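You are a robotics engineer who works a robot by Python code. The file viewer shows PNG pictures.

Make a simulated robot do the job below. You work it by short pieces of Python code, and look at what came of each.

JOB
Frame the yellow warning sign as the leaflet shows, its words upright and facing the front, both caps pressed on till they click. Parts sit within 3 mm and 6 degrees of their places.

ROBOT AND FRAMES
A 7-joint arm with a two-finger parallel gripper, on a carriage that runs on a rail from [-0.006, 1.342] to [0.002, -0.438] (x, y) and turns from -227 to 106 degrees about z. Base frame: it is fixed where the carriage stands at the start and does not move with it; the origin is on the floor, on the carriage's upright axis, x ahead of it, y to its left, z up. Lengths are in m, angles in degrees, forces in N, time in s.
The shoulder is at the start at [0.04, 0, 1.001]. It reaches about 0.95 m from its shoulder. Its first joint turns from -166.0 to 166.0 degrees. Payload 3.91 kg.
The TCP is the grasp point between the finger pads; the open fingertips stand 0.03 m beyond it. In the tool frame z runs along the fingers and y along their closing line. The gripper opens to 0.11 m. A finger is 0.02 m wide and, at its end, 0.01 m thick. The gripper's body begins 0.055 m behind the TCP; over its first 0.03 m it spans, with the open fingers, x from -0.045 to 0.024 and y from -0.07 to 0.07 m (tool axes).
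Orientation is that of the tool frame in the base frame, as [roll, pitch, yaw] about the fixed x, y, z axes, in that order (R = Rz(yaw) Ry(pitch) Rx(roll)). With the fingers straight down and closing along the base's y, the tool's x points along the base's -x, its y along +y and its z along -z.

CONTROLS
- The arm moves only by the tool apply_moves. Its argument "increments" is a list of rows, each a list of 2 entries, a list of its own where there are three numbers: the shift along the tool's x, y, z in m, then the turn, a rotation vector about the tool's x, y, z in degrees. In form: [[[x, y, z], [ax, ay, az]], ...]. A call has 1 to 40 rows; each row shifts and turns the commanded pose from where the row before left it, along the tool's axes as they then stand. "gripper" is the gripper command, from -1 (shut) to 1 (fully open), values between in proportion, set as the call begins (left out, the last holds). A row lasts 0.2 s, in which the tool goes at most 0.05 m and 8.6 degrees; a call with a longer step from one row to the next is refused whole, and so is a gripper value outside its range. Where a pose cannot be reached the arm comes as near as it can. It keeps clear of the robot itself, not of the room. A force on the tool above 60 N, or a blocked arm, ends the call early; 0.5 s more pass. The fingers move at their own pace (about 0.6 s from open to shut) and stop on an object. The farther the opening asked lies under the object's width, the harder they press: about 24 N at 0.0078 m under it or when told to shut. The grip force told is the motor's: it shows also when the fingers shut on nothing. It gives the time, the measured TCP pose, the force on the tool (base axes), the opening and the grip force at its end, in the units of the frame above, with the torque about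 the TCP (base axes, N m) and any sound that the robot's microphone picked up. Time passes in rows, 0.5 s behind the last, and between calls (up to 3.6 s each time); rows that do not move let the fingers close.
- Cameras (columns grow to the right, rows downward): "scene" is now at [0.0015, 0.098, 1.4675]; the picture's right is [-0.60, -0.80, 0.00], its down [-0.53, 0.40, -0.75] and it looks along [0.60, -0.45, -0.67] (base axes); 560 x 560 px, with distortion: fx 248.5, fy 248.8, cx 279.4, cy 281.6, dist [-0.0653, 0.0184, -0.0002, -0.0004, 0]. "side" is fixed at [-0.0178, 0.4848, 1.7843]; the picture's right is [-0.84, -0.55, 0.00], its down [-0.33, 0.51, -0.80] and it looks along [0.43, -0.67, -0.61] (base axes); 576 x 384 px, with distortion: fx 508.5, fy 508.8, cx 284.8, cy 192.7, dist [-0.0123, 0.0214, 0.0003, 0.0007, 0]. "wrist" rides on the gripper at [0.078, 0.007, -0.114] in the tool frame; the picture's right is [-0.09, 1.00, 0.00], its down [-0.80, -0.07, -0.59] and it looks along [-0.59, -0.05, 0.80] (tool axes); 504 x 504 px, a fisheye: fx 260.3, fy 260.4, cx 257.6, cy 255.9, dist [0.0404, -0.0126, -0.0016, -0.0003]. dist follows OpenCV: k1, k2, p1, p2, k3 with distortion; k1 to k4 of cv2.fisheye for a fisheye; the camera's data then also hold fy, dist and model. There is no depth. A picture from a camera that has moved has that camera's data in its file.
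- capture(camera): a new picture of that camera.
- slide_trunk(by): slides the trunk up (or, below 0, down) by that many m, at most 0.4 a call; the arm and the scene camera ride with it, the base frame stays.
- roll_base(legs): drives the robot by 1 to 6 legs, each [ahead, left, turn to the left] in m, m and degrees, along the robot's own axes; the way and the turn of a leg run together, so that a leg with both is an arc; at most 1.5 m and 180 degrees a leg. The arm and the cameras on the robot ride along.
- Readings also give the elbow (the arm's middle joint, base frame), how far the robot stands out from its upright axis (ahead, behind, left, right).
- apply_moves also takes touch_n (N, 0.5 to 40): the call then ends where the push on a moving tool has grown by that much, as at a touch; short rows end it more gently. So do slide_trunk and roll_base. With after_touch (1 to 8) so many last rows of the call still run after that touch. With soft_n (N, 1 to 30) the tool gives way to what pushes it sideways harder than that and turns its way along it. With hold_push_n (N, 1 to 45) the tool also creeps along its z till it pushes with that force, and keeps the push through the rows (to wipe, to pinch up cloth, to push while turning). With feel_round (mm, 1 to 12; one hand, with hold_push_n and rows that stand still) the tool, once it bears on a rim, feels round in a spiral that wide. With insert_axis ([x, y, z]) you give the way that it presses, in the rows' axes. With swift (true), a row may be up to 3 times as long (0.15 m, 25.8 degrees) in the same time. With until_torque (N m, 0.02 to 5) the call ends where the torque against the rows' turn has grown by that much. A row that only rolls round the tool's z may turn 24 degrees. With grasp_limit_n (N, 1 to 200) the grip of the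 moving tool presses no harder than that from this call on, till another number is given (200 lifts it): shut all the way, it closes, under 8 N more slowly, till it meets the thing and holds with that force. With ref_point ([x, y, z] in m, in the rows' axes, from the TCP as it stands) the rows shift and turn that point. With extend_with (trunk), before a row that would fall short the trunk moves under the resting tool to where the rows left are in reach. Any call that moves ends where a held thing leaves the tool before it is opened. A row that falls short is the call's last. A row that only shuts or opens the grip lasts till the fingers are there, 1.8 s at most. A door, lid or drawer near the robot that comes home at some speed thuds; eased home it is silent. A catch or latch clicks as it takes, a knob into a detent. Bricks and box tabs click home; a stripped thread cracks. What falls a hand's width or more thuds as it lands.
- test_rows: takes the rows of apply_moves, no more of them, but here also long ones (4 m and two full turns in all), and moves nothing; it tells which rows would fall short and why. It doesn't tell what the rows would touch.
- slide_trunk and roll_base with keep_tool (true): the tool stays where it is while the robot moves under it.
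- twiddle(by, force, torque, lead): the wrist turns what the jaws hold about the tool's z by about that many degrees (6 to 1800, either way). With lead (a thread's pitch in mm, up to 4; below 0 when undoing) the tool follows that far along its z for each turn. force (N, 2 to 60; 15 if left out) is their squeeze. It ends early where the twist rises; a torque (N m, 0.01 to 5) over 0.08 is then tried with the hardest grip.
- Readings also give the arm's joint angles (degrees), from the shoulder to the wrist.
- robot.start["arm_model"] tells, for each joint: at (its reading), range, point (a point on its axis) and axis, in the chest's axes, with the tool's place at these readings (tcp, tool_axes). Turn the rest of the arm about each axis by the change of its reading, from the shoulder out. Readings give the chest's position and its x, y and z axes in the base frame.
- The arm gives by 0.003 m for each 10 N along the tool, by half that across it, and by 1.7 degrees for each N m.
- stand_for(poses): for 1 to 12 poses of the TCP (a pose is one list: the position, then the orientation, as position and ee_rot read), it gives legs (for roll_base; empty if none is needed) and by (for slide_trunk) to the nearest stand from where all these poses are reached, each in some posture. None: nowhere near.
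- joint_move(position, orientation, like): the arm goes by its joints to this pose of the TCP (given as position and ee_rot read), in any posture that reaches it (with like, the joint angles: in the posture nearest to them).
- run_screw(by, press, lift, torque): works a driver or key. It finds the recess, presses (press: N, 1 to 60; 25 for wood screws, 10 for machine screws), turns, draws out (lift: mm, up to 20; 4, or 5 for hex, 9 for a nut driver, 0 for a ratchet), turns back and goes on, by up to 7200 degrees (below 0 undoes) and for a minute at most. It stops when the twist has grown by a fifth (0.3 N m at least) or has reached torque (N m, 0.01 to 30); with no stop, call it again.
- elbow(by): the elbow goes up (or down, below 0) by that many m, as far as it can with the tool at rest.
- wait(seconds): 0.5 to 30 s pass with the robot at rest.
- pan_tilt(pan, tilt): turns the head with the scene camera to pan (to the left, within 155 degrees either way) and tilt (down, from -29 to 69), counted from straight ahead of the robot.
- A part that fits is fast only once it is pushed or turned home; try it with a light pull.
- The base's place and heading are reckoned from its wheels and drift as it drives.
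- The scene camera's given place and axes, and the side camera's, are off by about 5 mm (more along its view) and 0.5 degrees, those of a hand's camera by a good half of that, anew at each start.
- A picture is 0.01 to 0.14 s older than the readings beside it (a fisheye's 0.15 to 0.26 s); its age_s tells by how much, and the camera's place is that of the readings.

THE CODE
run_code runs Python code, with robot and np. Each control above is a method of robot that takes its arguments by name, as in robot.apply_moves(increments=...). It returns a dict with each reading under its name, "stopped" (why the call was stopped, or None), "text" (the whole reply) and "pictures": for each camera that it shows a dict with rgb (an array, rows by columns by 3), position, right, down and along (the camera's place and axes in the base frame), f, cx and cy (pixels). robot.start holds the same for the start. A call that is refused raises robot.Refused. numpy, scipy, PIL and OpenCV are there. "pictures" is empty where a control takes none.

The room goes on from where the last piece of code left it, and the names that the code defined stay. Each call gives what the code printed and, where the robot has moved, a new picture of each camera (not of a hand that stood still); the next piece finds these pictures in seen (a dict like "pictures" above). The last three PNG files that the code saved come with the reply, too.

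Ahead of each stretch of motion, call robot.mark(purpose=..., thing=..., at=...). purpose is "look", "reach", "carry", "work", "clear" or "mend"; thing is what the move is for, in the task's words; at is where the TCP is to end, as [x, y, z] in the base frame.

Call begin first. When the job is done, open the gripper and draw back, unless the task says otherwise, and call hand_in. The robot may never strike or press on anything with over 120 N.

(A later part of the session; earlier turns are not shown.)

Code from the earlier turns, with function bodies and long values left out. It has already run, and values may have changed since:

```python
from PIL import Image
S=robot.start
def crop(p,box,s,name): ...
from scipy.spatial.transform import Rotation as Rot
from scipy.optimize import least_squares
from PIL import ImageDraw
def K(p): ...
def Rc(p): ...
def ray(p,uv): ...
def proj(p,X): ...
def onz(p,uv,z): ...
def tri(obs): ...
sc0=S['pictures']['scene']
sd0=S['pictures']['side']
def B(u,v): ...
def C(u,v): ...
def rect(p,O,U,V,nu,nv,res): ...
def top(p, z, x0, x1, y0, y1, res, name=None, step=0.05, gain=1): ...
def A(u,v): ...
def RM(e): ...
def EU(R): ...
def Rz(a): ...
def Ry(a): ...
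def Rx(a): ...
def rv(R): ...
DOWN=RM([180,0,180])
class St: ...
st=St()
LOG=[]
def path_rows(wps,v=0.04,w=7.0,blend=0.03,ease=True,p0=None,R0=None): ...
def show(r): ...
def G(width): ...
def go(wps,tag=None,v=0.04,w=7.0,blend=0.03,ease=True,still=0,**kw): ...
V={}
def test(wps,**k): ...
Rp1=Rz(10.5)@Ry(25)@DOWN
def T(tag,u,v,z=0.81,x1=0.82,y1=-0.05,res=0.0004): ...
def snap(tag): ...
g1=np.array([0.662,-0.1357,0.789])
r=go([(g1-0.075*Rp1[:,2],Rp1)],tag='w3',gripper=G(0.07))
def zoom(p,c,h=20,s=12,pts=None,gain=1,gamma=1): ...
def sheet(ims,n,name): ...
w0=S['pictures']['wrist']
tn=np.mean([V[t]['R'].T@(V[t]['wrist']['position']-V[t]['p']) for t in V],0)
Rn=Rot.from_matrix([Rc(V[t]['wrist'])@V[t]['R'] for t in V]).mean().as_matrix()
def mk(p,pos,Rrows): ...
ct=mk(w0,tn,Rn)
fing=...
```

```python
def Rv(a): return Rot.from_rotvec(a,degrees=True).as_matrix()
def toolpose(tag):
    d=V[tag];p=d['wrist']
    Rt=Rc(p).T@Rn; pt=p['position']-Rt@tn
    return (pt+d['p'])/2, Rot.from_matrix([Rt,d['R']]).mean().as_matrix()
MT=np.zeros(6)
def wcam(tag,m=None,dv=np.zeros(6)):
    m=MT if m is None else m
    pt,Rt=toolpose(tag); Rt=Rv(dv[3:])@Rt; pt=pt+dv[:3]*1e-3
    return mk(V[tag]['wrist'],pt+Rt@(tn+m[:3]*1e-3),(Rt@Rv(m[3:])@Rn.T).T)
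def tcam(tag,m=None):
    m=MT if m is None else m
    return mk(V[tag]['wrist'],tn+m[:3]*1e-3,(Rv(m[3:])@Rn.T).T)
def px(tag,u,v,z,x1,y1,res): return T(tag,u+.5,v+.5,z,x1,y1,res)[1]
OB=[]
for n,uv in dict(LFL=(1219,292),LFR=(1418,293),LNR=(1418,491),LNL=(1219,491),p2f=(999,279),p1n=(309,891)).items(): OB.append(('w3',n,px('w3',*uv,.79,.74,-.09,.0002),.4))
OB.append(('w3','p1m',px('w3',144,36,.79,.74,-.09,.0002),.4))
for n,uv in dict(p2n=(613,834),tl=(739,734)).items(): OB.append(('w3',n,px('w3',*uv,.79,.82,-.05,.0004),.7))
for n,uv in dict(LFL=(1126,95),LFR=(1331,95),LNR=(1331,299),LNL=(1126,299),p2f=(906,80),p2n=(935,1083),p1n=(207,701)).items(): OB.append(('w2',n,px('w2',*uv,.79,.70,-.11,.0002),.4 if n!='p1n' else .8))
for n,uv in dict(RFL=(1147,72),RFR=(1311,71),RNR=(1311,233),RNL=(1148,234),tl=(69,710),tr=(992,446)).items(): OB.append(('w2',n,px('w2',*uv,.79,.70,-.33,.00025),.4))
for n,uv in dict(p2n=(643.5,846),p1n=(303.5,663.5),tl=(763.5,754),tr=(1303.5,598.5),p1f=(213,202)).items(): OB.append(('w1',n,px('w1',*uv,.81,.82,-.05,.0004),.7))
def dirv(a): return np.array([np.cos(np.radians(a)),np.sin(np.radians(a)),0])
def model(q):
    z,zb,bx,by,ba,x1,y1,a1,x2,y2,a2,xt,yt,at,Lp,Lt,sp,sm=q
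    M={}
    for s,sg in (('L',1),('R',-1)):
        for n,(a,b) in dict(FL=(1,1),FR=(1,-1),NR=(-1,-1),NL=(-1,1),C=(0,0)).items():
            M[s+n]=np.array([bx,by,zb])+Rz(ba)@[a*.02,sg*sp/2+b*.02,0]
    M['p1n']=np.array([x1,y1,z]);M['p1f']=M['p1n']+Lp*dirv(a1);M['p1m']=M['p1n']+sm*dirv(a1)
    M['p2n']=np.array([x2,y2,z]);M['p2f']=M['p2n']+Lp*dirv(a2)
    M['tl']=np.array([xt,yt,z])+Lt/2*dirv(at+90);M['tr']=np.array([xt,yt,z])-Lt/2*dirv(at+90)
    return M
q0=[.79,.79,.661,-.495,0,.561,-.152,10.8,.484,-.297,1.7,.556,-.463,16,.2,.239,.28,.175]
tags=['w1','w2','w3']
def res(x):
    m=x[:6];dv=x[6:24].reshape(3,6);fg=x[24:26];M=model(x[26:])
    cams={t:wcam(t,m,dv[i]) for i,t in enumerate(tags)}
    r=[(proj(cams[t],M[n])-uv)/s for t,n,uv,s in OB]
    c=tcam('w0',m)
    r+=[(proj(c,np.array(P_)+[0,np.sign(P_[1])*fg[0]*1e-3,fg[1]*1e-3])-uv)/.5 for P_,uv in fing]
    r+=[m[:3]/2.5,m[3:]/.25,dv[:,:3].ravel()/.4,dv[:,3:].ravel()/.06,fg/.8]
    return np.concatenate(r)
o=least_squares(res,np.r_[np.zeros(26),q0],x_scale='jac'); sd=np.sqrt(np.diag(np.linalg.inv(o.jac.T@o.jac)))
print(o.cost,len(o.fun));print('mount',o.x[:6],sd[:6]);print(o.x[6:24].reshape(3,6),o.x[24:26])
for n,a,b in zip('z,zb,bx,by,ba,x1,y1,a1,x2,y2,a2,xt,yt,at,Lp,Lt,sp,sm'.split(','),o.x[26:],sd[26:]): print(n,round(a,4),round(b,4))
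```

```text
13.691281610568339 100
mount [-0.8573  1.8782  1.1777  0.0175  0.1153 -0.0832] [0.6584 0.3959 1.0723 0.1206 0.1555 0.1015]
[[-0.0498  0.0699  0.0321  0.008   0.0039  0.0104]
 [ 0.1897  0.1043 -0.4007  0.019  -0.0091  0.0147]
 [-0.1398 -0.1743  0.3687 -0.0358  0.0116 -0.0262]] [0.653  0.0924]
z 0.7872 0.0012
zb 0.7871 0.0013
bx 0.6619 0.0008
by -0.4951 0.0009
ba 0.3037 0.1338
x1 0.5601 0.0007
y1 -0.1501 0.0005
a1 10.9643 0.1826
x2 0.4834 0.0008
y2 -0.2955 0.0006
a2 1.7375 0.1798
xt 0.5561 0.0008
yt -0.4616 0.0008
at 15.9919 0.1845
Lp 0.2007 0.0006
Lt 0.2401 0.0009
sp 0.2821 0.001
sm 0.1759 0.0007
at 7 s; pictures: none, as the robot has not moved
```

```python
MT=o.x[:6].copy(); Q1=o.x[26:].copy()
print(robot.test_rows(increments=[[[0,0,0],[0,0,0]]])['text'])
st.p,_=toolpose('w3')
Rp1=Rz(10.96)@Ry(25)@DOWN
g1=np.array([0.5601,-0.1501,0.783])+0.1045*dirv(10.96)
robot.mark(purpose='reach',thing='first post',at=g1.tolist())
r=go([(g1-0.012*Rp1[:,2],Rp1)],tag='w4',v=0.02)
top(wcam('w4'),0.7872,0.52,0.74,-0.39,-0.09,0.0002,'a.png',step=0.02)
```

```text
every row is in reach
pos [0.6757, -0.1307, 0.8177] rot [-175.9, -23.5, -170.8] F [5.2, 1.7, 45.3] M [-2.01, -0.37, 0.09] w 0.0708 gf 1.5 stop None
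  J [5.6, 71.1, -8.2, 39.0, -3.6, 91.3, -19.2] chest [-0.0023, 0.0003, 1.0012] dp [ 8.  -1.4 23.8] dr [-3.42 -2.13 -0.08]
   {"joints allow a turn about the tool's z of": [200.0, -160.0]}
at 9 s; pictures: scene, wrist, side, a.png
```

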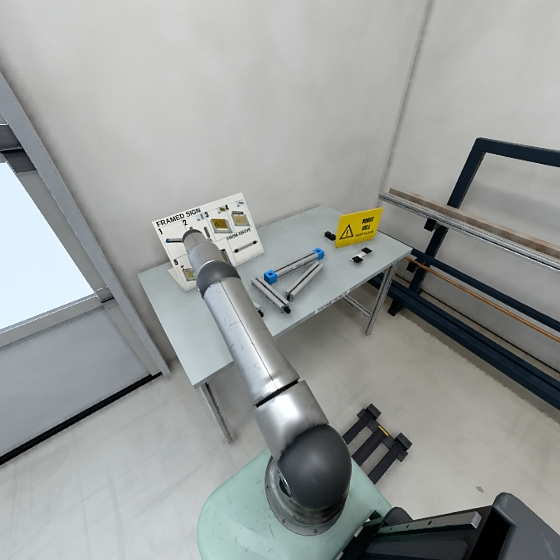

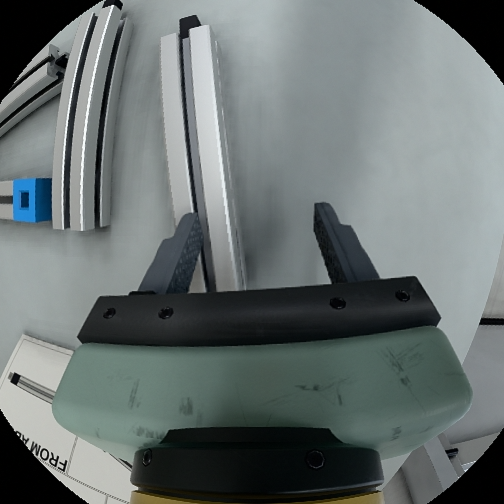

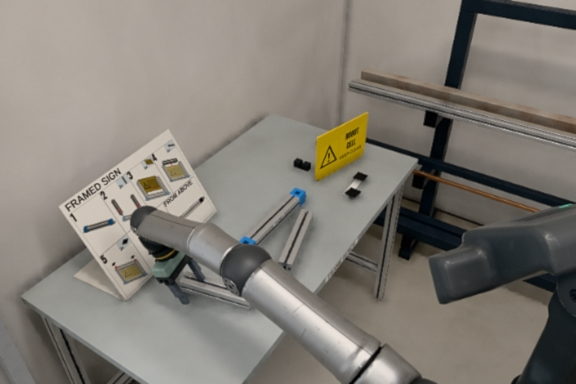

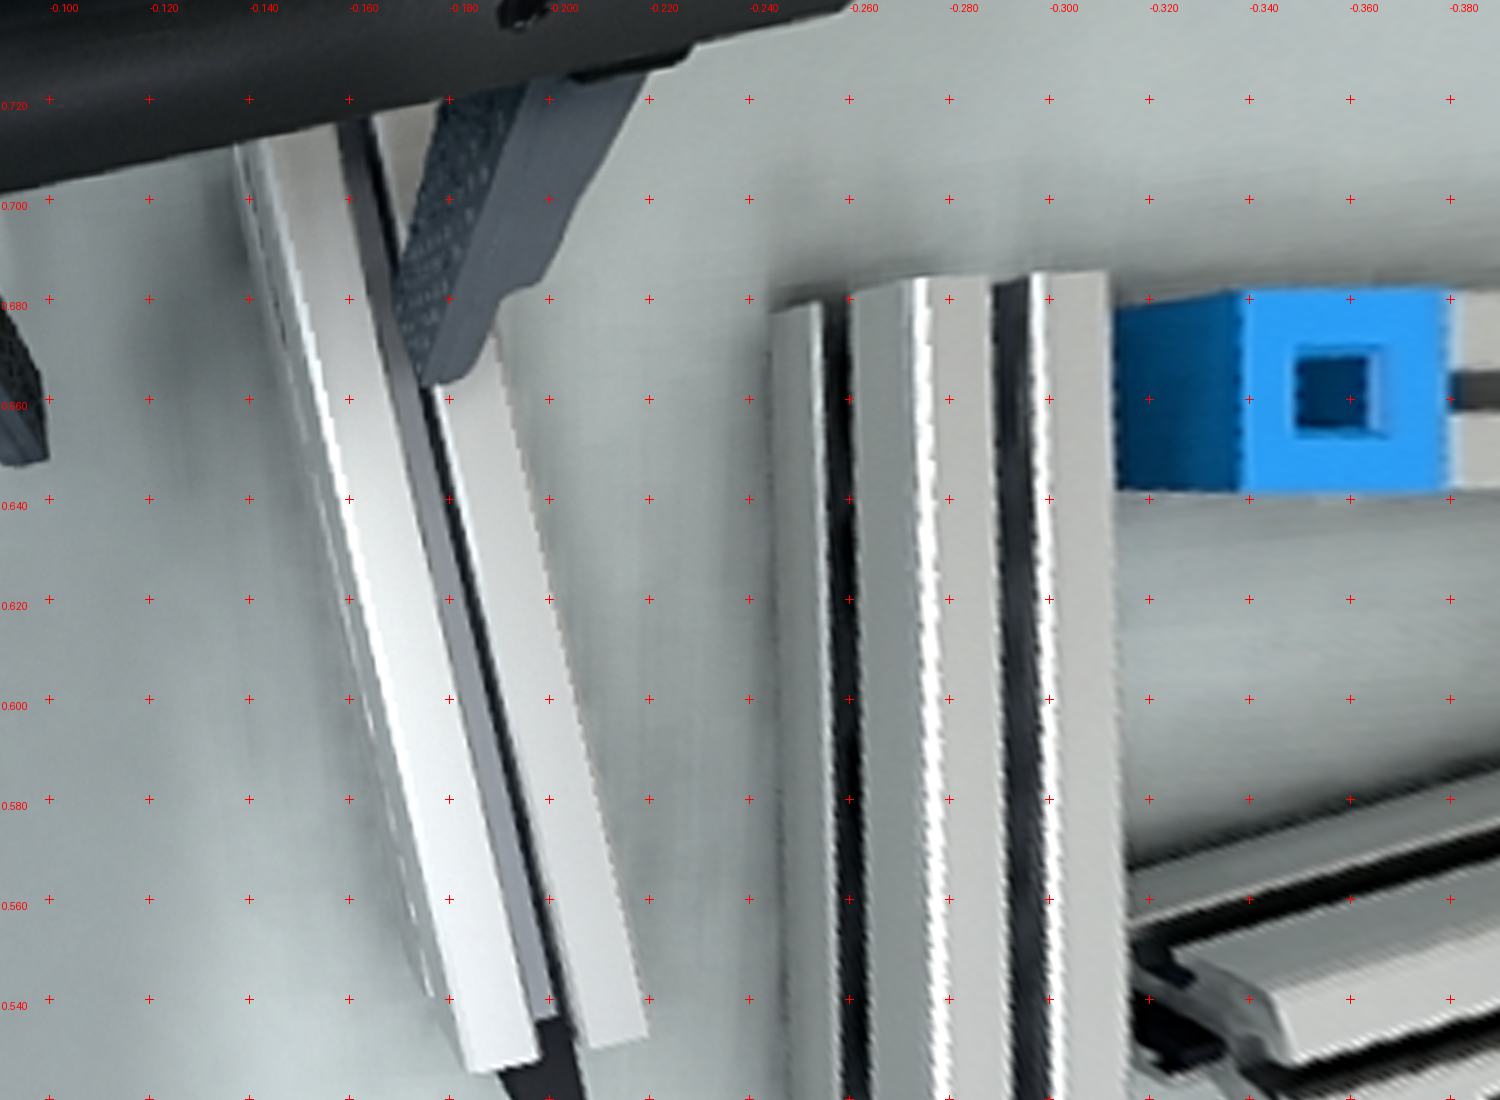

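```python
Rp1n=Rz(12.25)@Ry(25)@DOWN
g1=np.array([0.529,-0.2016,0.783])+0.1045*dirv(12.25)
robot.mark(purpose='mend',thing='first post',at=(g1-0.052*Rp1n[:,2]).tolist())
r=go([([0.674,-0.130,0.838],Rp1),(g1-0.052*Rp1n[:,2],Rp1n)],tag='w5',v=0.02,blend=0.008)
top(wcam('w5'),0.7872,0.50,0.72,-0.39,-0.09,0.0002,'a.png',step=0.02)
```

```text
pos [0.6553, -0.1748, 0.8311] rot [179.9, -24.7, -167.6] F [-0.2, 0.3, -0.1] M [0.02, 0.04, 0.03] w 0.07 gf 0.0 stop None
  J [10.0, 67.8, -7.5, 43.3, -3.7, 91.3, -25.9] chest [0.0002, -0.0001, 1.0007] dp [ 2.7 -0.   1. ] dr [ 0.15 -0.27  0.11]
   {"joints allow a turn about the tool's z of": [210.0, -160.0]}
at 11 s; pictures: scene, wrist, side, a.png
```

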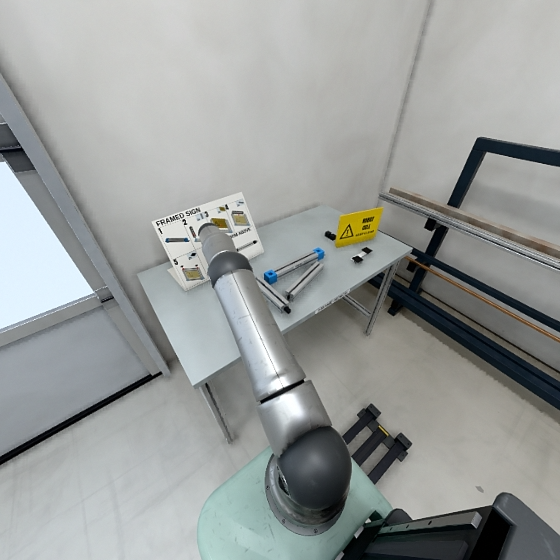

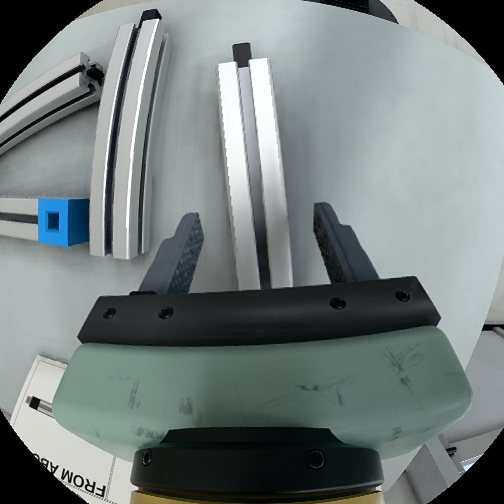

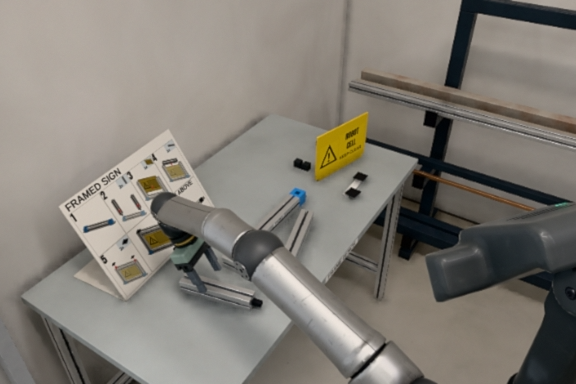

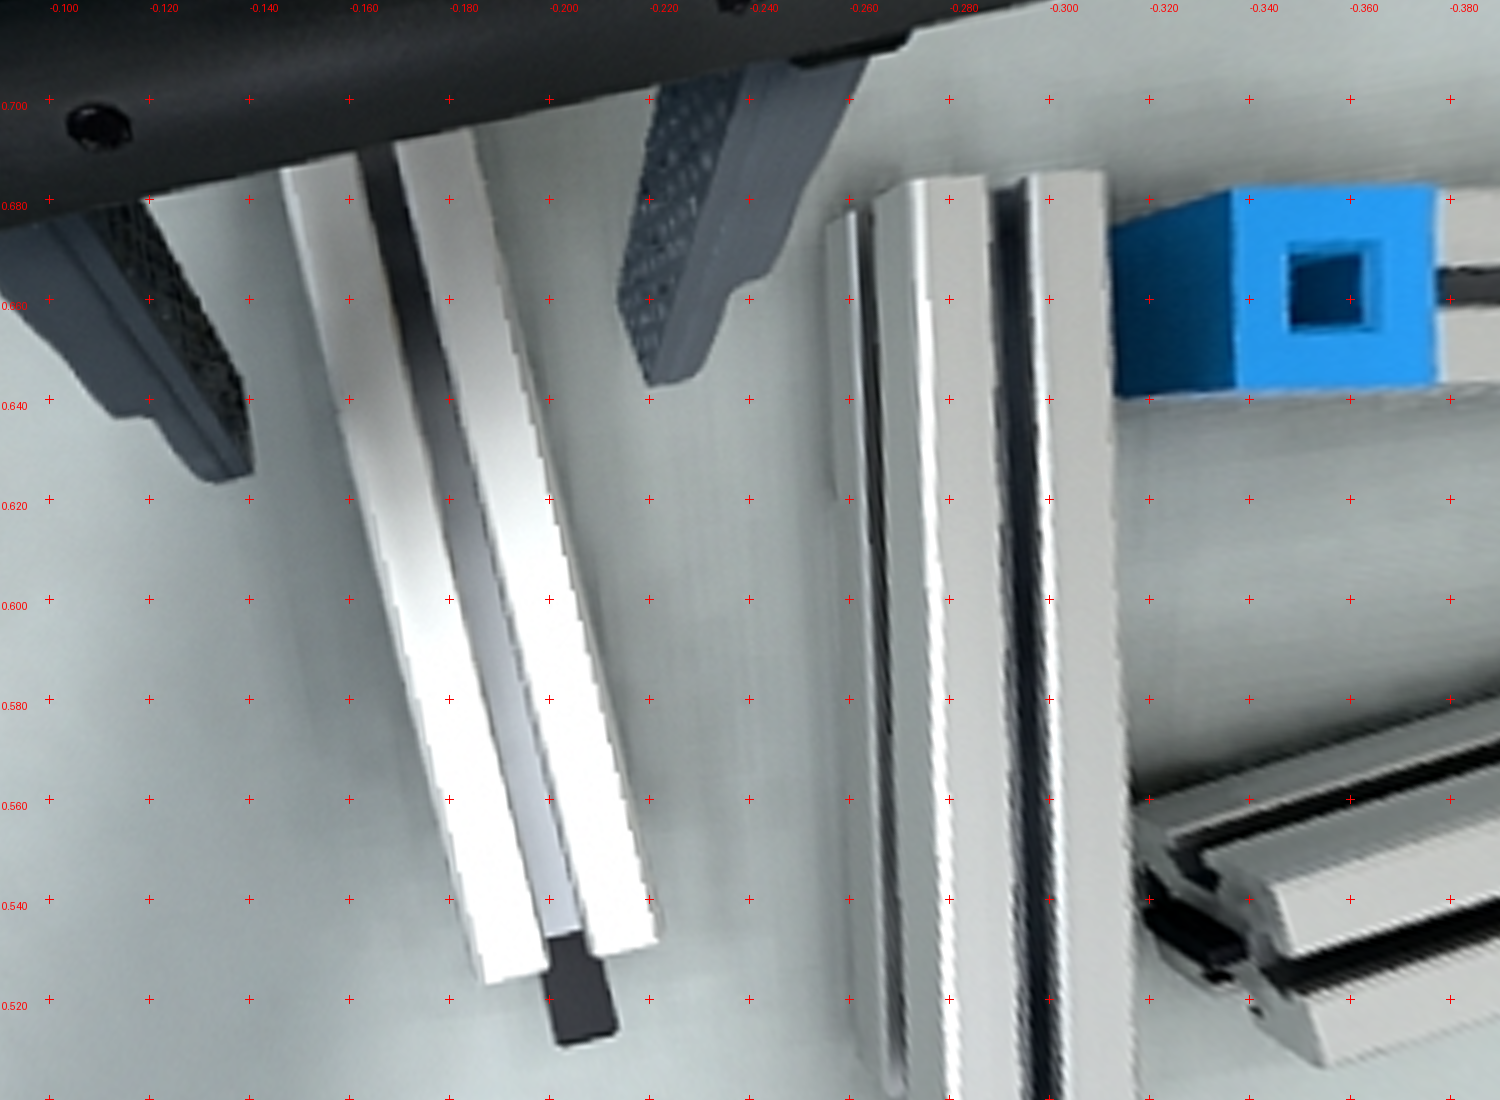

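```python
st.p,st.R=toolpose('w5')
Rp1=Rz(13.4)@Ry(25)@DOWN
g1=np.array([0.5274,-0.2042,0.783])+0.1045*dirv(13.4)
robot.mark(purpose='reach',thing='first post',at=g1.tolist())
r=go([(g1,Rp1)],tag='w6',v=0.02,touch_n=8,ease=False)
top(wcam('w6'),0.7872,0.50,0.72,-0.39,-0.09,0.0002,'a.png',step=0.02)
Rup=Ry(25-90)@DOWN; print(Rup)
```

```text
pos [0.6274, -0.1785, 0.7826] rot [179.9, -24.8, -166.8] F [-0.9, 0.7, 0.2] M [0.03, 0.01, 0.03] w 0.07 gf 0.0 stop None
  J [10.0, 66.2, -7.5, 54.8, -4.3, 81.4, -26.2] chest [0.0002, -0.0001, 1.0007] dp [-1.7  1.5 -0.4] dr [ 0.13 -0.17 -0.24]
   {"joints allow a turn about the tool's z of": [220.0, -160.0]}
[[-0.4226 -0.      0.9063]
 [ 0.      1.      0.    ]
 [-0.9063  0.     -0.4226]]
at 13 s; pictures: scene, wrist, side, a.png
```

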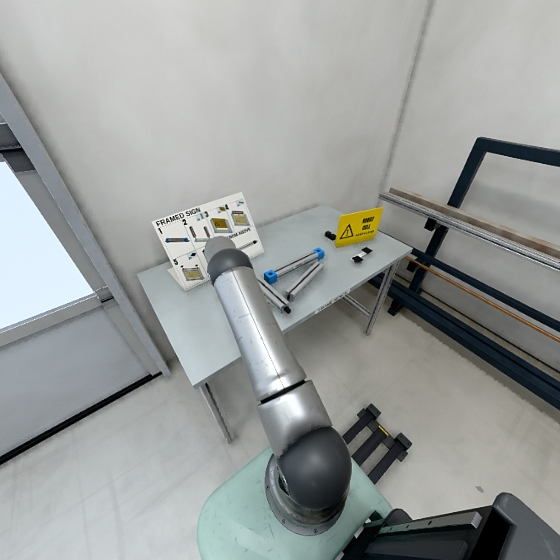

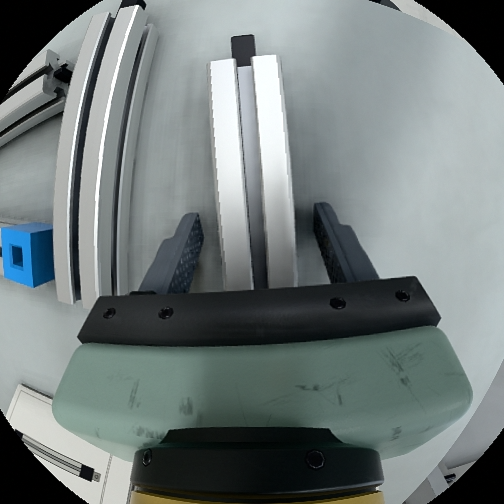

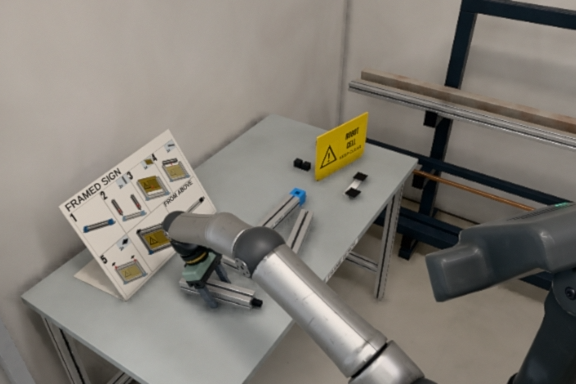

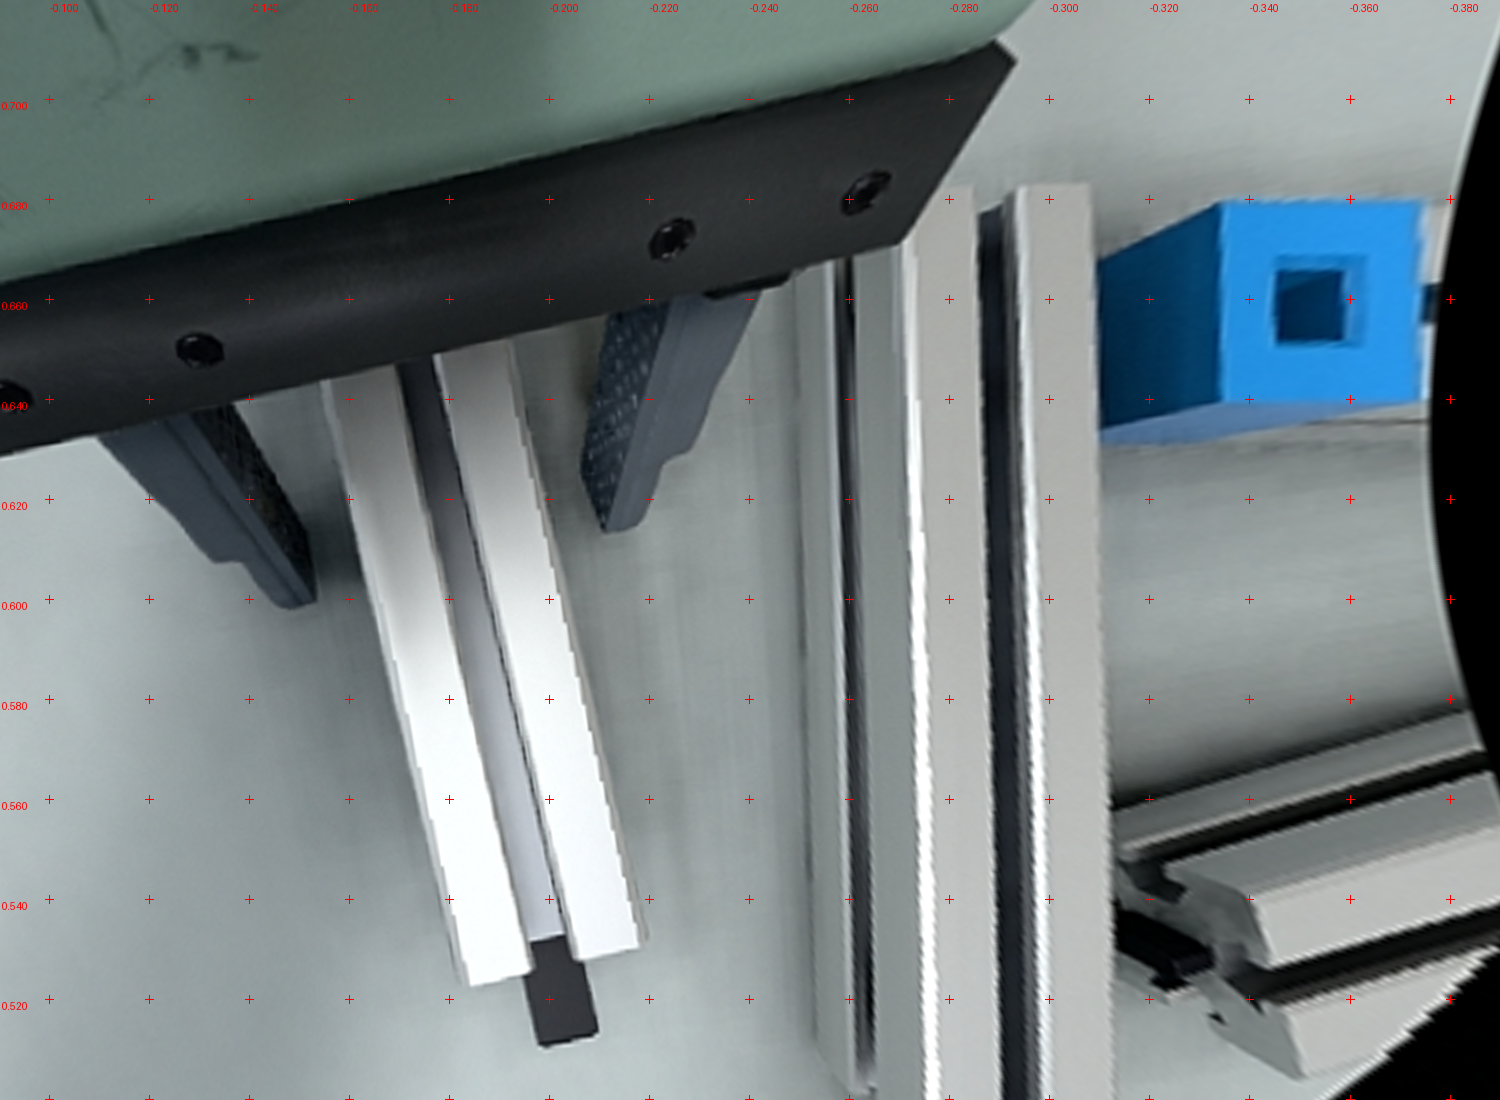

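```python
Z0=[[0,0,0],[0,0,0]]
def grip(g,n=1,**kw):
    r=robot.apply_moves(increments=[Z0]*n,gripper=g,**kw); st.last=r; show(r); LOG.append(r); return r
r=grip(-1); snap('g1')
wps=[(g1+[0,0,0.05],Rp1),([0.646,-0.206,0.945],Rz(0.3)@Rup)]
test(wps)
if 0.034<r['gripper_width']<0.043:
    robot.mark(purpose='carry',thing='first post',at=[0.646,-0.636,0.892])
    r=go(wps,tag='u1',v=0.03,w=6.5,blend=0.02)
```

```text
pos [0.63, -0.1791, 0.784] rot [179.9, -24.8, -166.8] F [-0.9, -0.1, 0.8] M [-0.03, -0.03, 0.01] w 0.0399 gf 23.8 stop None
  J [10.1, 66.4, -7.5, 54.4, -4.3, 81.6, -26.2] chest [0.0003, -0.0001, 1.0007] dp [0.9 0.9 1. ] dr [ 0.13 -0.17 -0.24]
   {'mean force': [-0.29, -0.36, 0.2], "joints allow a turn about the tool's z of": [220.0, -160.0]}
every row is in reach
pos [0.6439, -0.2069, 0.9456] rot [-180.0, 64.9, -179.9] F [-0.7, 0.4, -3.2] M [0.0, 0.06, 0.03] w 0.0398 gf 23.6 stop None
  J [73.3, 51.9, 63.2, 113.8, 7.7, -20.7, -56.1] chest [0.0003, -0.0001, 1.0007] dp [-2.1 -0.9  0.6] dr [-0.   0.1 -0.2]
   {"joints allow a turn about the tool's z of": [320.0, -290.0]}
at 18 s; pictures: scene, wrist, side
```

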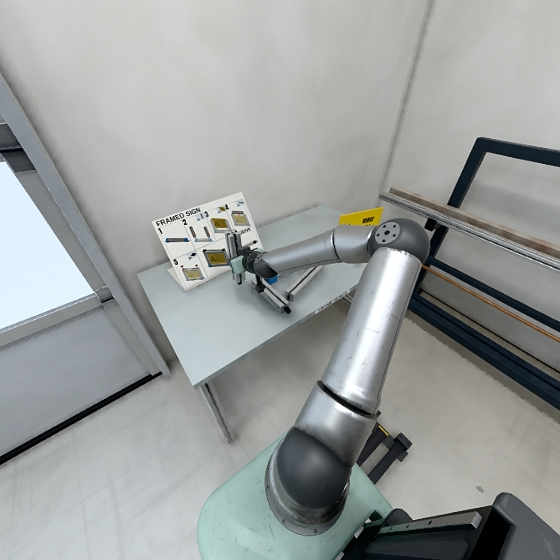

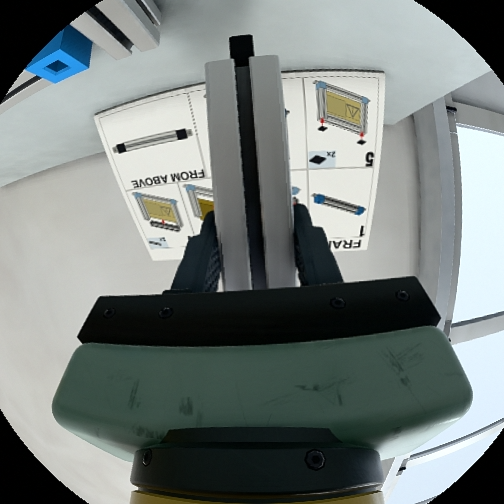

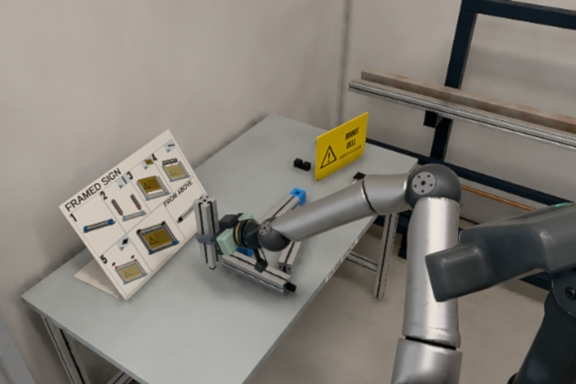

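```python
print(st.last['text'])
print('sign BL',onz(wcam('w2'),(17,221),0.747),onz(wcam('w1'),(110,243),0.747))
print('TL',tri([(wcam('w1'),(67.5,313)),(sd0,B(886,186)),(sc0,C(1001,175))]))
print('BR',onz(wcam('w1'),(26,231),0.747))
im=Image.fromarray(V['u1']['wrist']['rgb']).crop((80,55,400,275)).rotate(180).resize((1440,990),Image.LANCZOS); im.save('a.png')
sheet([zoom(V[t]['wrist'],(243,65),h=45,s=8,gamma=.7) for t in ('g1','u1')],2,'b.png')
crop(V['u1']['side'],(180,105,400,305),6,'c.png')
```

```text
clock: 18.3
position: [0.6439, -0.2069, 0.9456]
ee_rot: [-180.0, 64.9, -179.9]
contact_force: [-0.7, 0.4, -3.2]
moment: [0.0, 0.06, 0.03]
gripper_width: 0.0398
gripper_force: 23.6
joint angles: [73.3, 51.9, 63.2, 113.8, 7.7, -20.7, -56.1]
elbow: [0.1594, -0.2879, 1.222]
joints allow a turn about the tool's z of: [320.0, -290.0]
trunk travel left (down, up): [-0.446, 0.144]
robot x, y, heading: [-0.0017, -0.001, -0.3]
stands out: [0.676, 0.209, 1.553, 0.648]
chest position: [0.0003, -0.0001, 1.0007]
chest axes: [[1.0, 0.0, 0.0], [0.0, 1.0, 0.0], [0.0, 0.0, 1.0]]
head pan, tilt: [-37.0, 41.8]
sign BL [ 0.6681 -0.7765  0.747 ] [ 0.6678 -0.7701  0.747 ]
TL (array([ 0.6521, -0.7319,  0.9516]), [array([0.4, 3.8]), array([ 0.5, -0.1]), array([0.2, 1. ])])
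BR [ 0.6099 -0.997   0.747 ]
at 18 s; pictures: a.png, b.png, c.png
```

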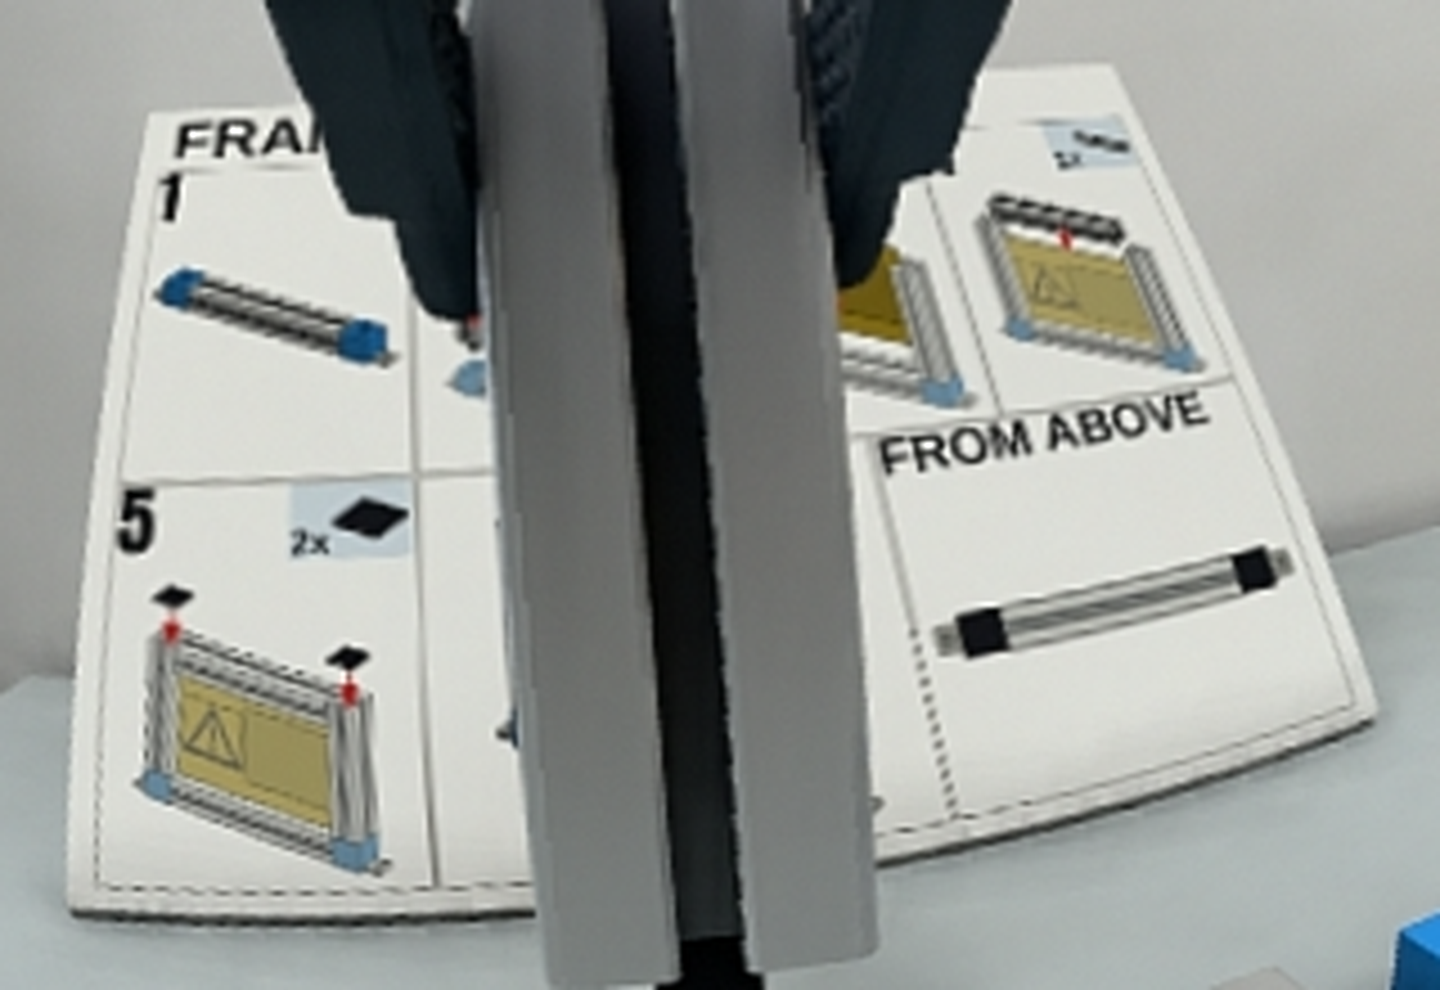

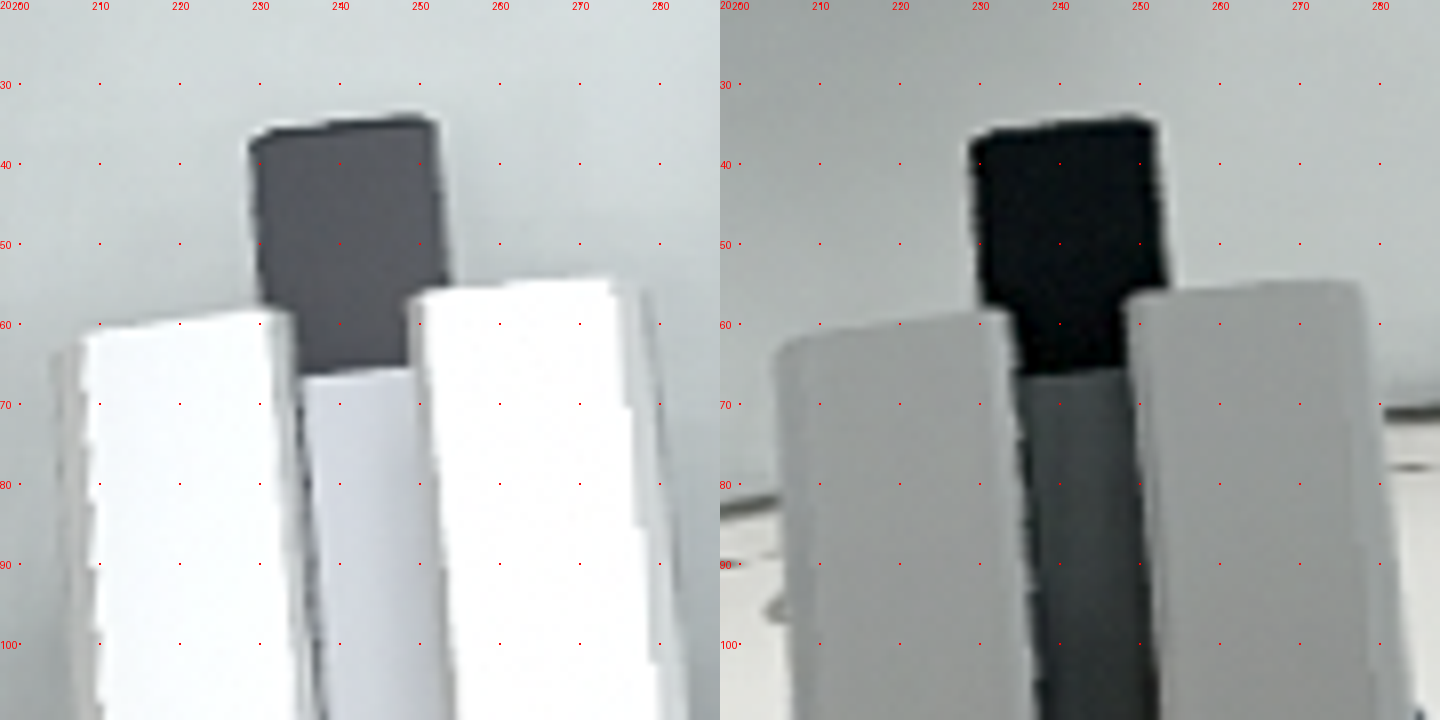

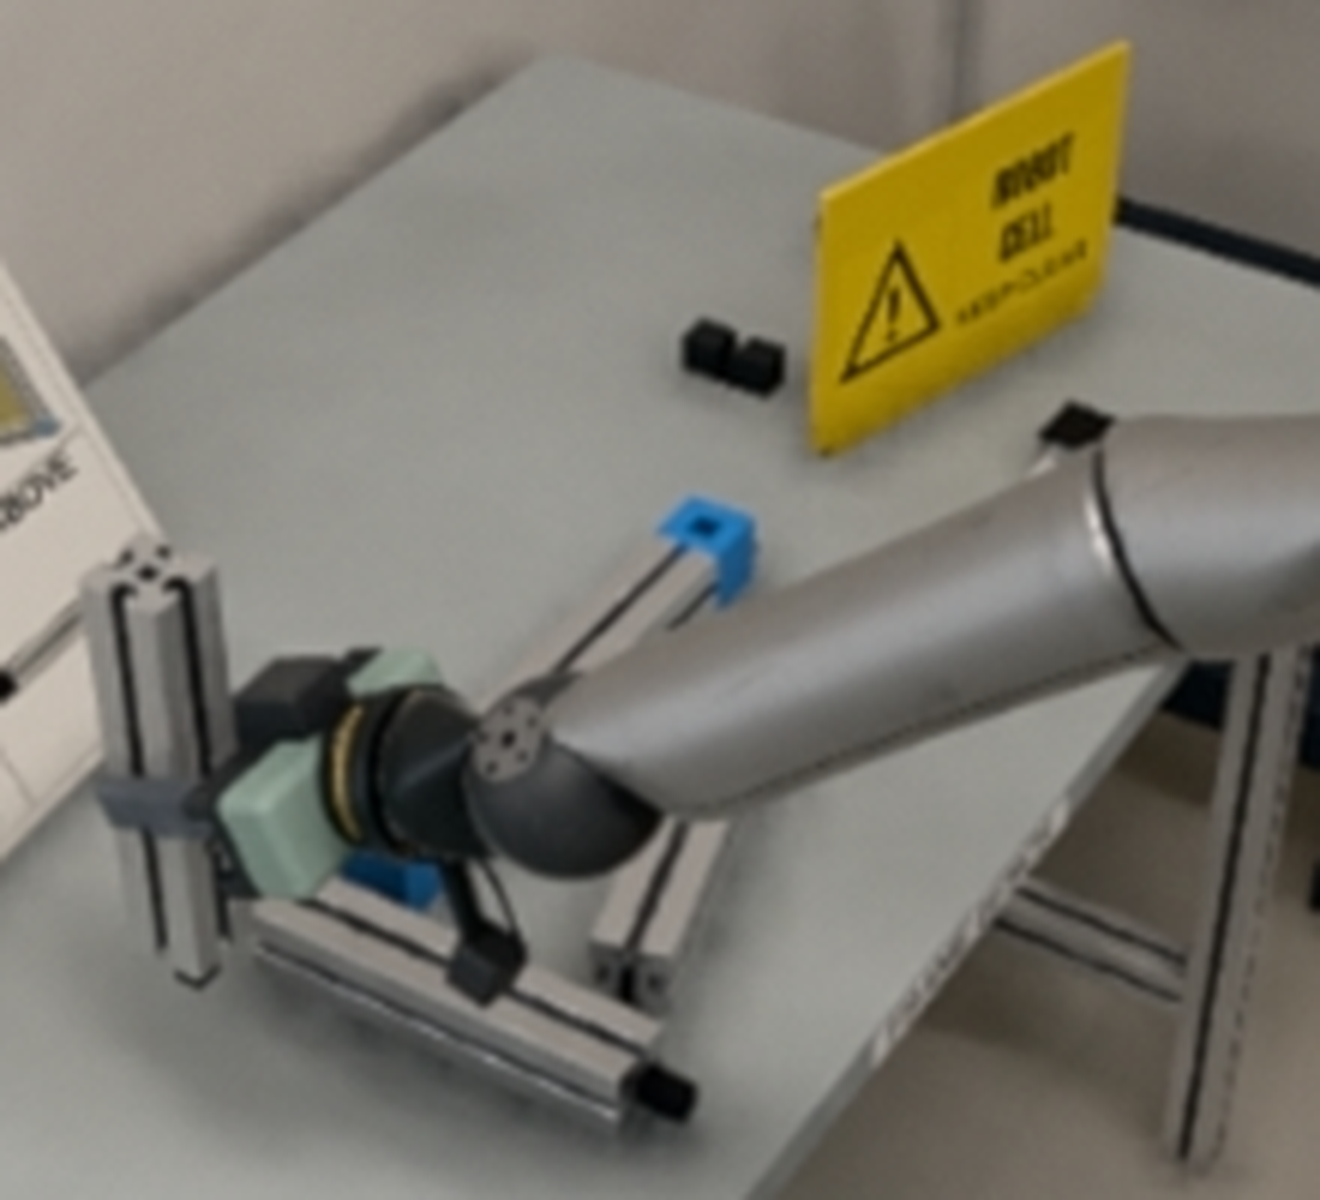

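```python
robot.mark(purpose='carry',thing='first post',at=[0.646,-0.636,0.892])
before=st.last
r=robot.roll_base(legs=[[0,-0.428,0]]); print(r['text']); st.last=r
st.p=st.p+np.array(r['chest position'])-np.array(before['chest position'])
show(r); snap('u2')
crop(V['u2']['wrist'],(120,0,400,140),5,'a.png')
```

```text
clock: 21.1
position: [0.6464, -0.6412, 0.9446]
ee_rot: [-180.0, 64.8, 179.7]
contact_force: [0.5, 0.0, -2.7]
moment: [0.03, 0.03, 0.02]
gripper_width: 0.0398
gripper_force: 24.4
joint angles: [73.1, 51.9, 63.1, 113.7, 7.8, -20.6, -56.1]
elbow: [0.1615, -0.7156, 1.2232]
trunk travel left (down, up): [-0.446, 0.144]
robot x, y, heading: [0.0019, -0.4314, -0.8]
stands out: [0.677, 0.209, 1.983, 0.367]
chest position: [0.0022, -0.4287, 1.0015]
chest axes: [[0.9999, -0.0104, -0.0003], [0.0104, 0.9999, 0.0001], [0.0003, -0.0001, 1.0]]
head pan, tilt: [-37.0, 41.8]
pos [0.6464, -0.6412, 0.9446] rot [-180.0, 64.8, 179.7] F [0.5, 0.0, -2.7] M [0.03, 0.03, 0.02] w 0.0398 gf 24.4 stop None
  J [73.1, 51.9, 63.1, 113.7, 7.8, -20.6, -56.1] chest [0.0022, -0.4287, 1.0015] dp [-1.5 -6.6 -1.2] dr [-0.   0.2 -0.6]
at 21 s; pictures: scene, wrist, side, a.png
```

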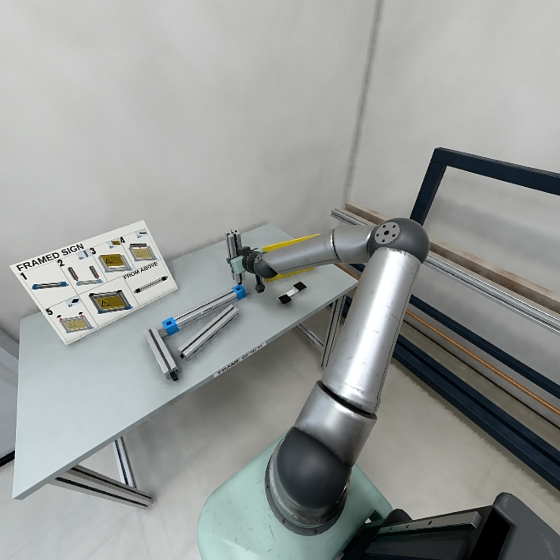

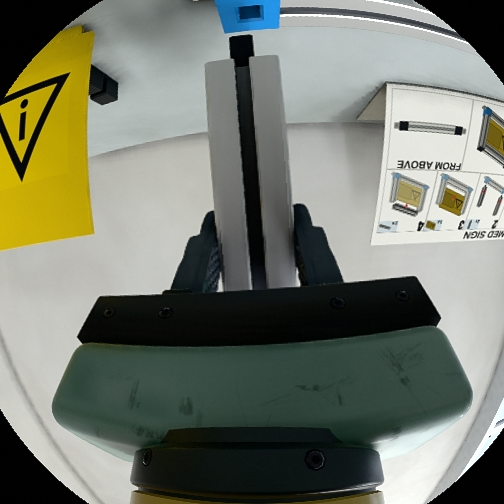

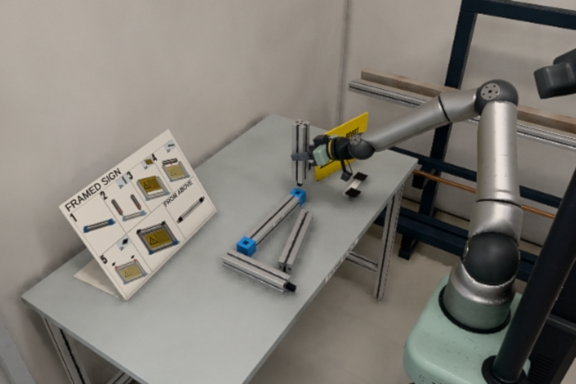

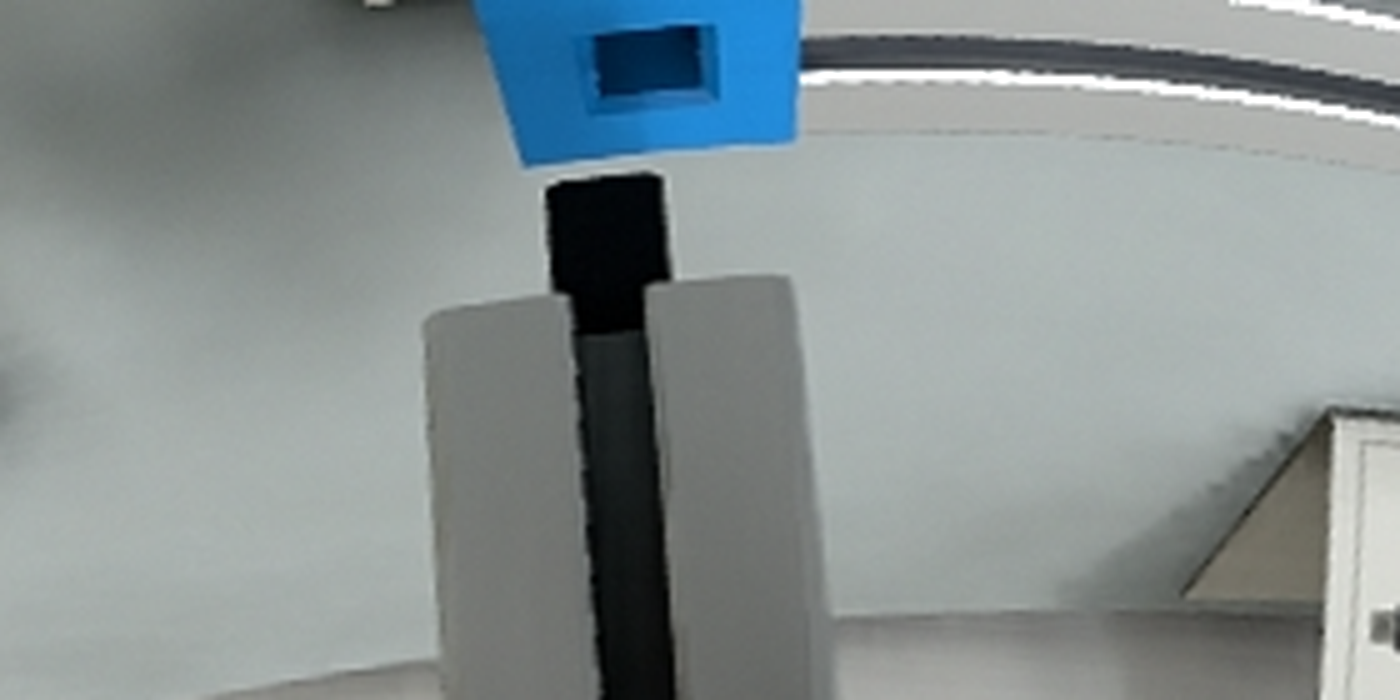

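```python
st.p=np.array([0.6457,-0.6413,0.945]); st.R=Rz(-0.3)@Ry(0.1)@Rup
V['u2']['cp']=st.p.copy();V['u2']['cR']=st.R.copy()
def ccam(tag,m=None):
    m=MT if m is None else m
    pt,Rt=V[tag]['cp'],V[tag]['cR']
    return mk(V[tag]['wrist'],pt+Rt@(tn+m[:3]*1e-3),(Rt@Rv(m[3:])@Rn.T).T)
def onpl(p,uv,P0,n):
    d=ray(p,uv); return p['position']+d*np.dot(np.array(P0)-p['position'],n)/np.dot(d,n)
def front(p,x,y0,y1,z0,z1,res,name=None,step=0.01,gamma=1):
    a=rect(p,[x,y1,z1],[0,-1,0],[0,0,-1],int(round((y1-y0)/res)),int(round((z1-z0)/res)),res)
    im=Image.fromarray(((a/255.)**gamma*255).astype(np.uint8)); d=ImageDraw.Draw(im)
    ys=np.arange(np.ceil(y0/step)*step,y1,step)
    for z in np.arange(np.ceil(z0/step)*step,z1,step):
        d.text((2,(z1-z)/res),'%.3f'%z,fill=(255,0,0))
        for y in ys:
            a,b=(y1-y)/res,(z1-z)/res; d.line([a-3,b,a+3,b],fill=(255,0,0)); d.line([a,b-3,a,b+3],fill=(255,0,0))
    for y in ys: d.text(((y1-y)/res,2),'%.3f'%y,fill=(255,0,0))
    if name: im.save(name)
    return im
c=ccam('u2')
top(c,0.7872,0.62,0.70,-0.68,-0.46,0.00015,'a.png',step=0.01)
front(c,0.6457+0.0158-0.018,-0.68,-0.60,0.81,0.97,0.00015,'b.png',gamma=.7)
print([onpl(c,uv,[0.6457+0.0158-0.007,0,0],[1,0,0]) for uv in ((228.6,37.3),(252.1,34.8),(240,34.8),(230.2,57),(253.8,54.5))])
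print([onpl(c,uv,[0.6457+0.0158-0.018,0,0],[1,0,0]) for uv in ((204.3,64),(278,56))])
```

```text
[array([ 0.6545, -0.6481,  0.8162]), array([ 0.6545, -0.6339,  0.8163]), array([ 0.6545, -0.6412,  0.8153]), array([ 0.6545, -0.6479,  0.8315]), array([ 0.6545, -0.6341,  0.8316])]
[array([ 0.6435, -0.6612,  0.8406]), array([ 0.6435, -0.6211,  0.8407])]
at 21 s; pictures: a.png, b.png
```

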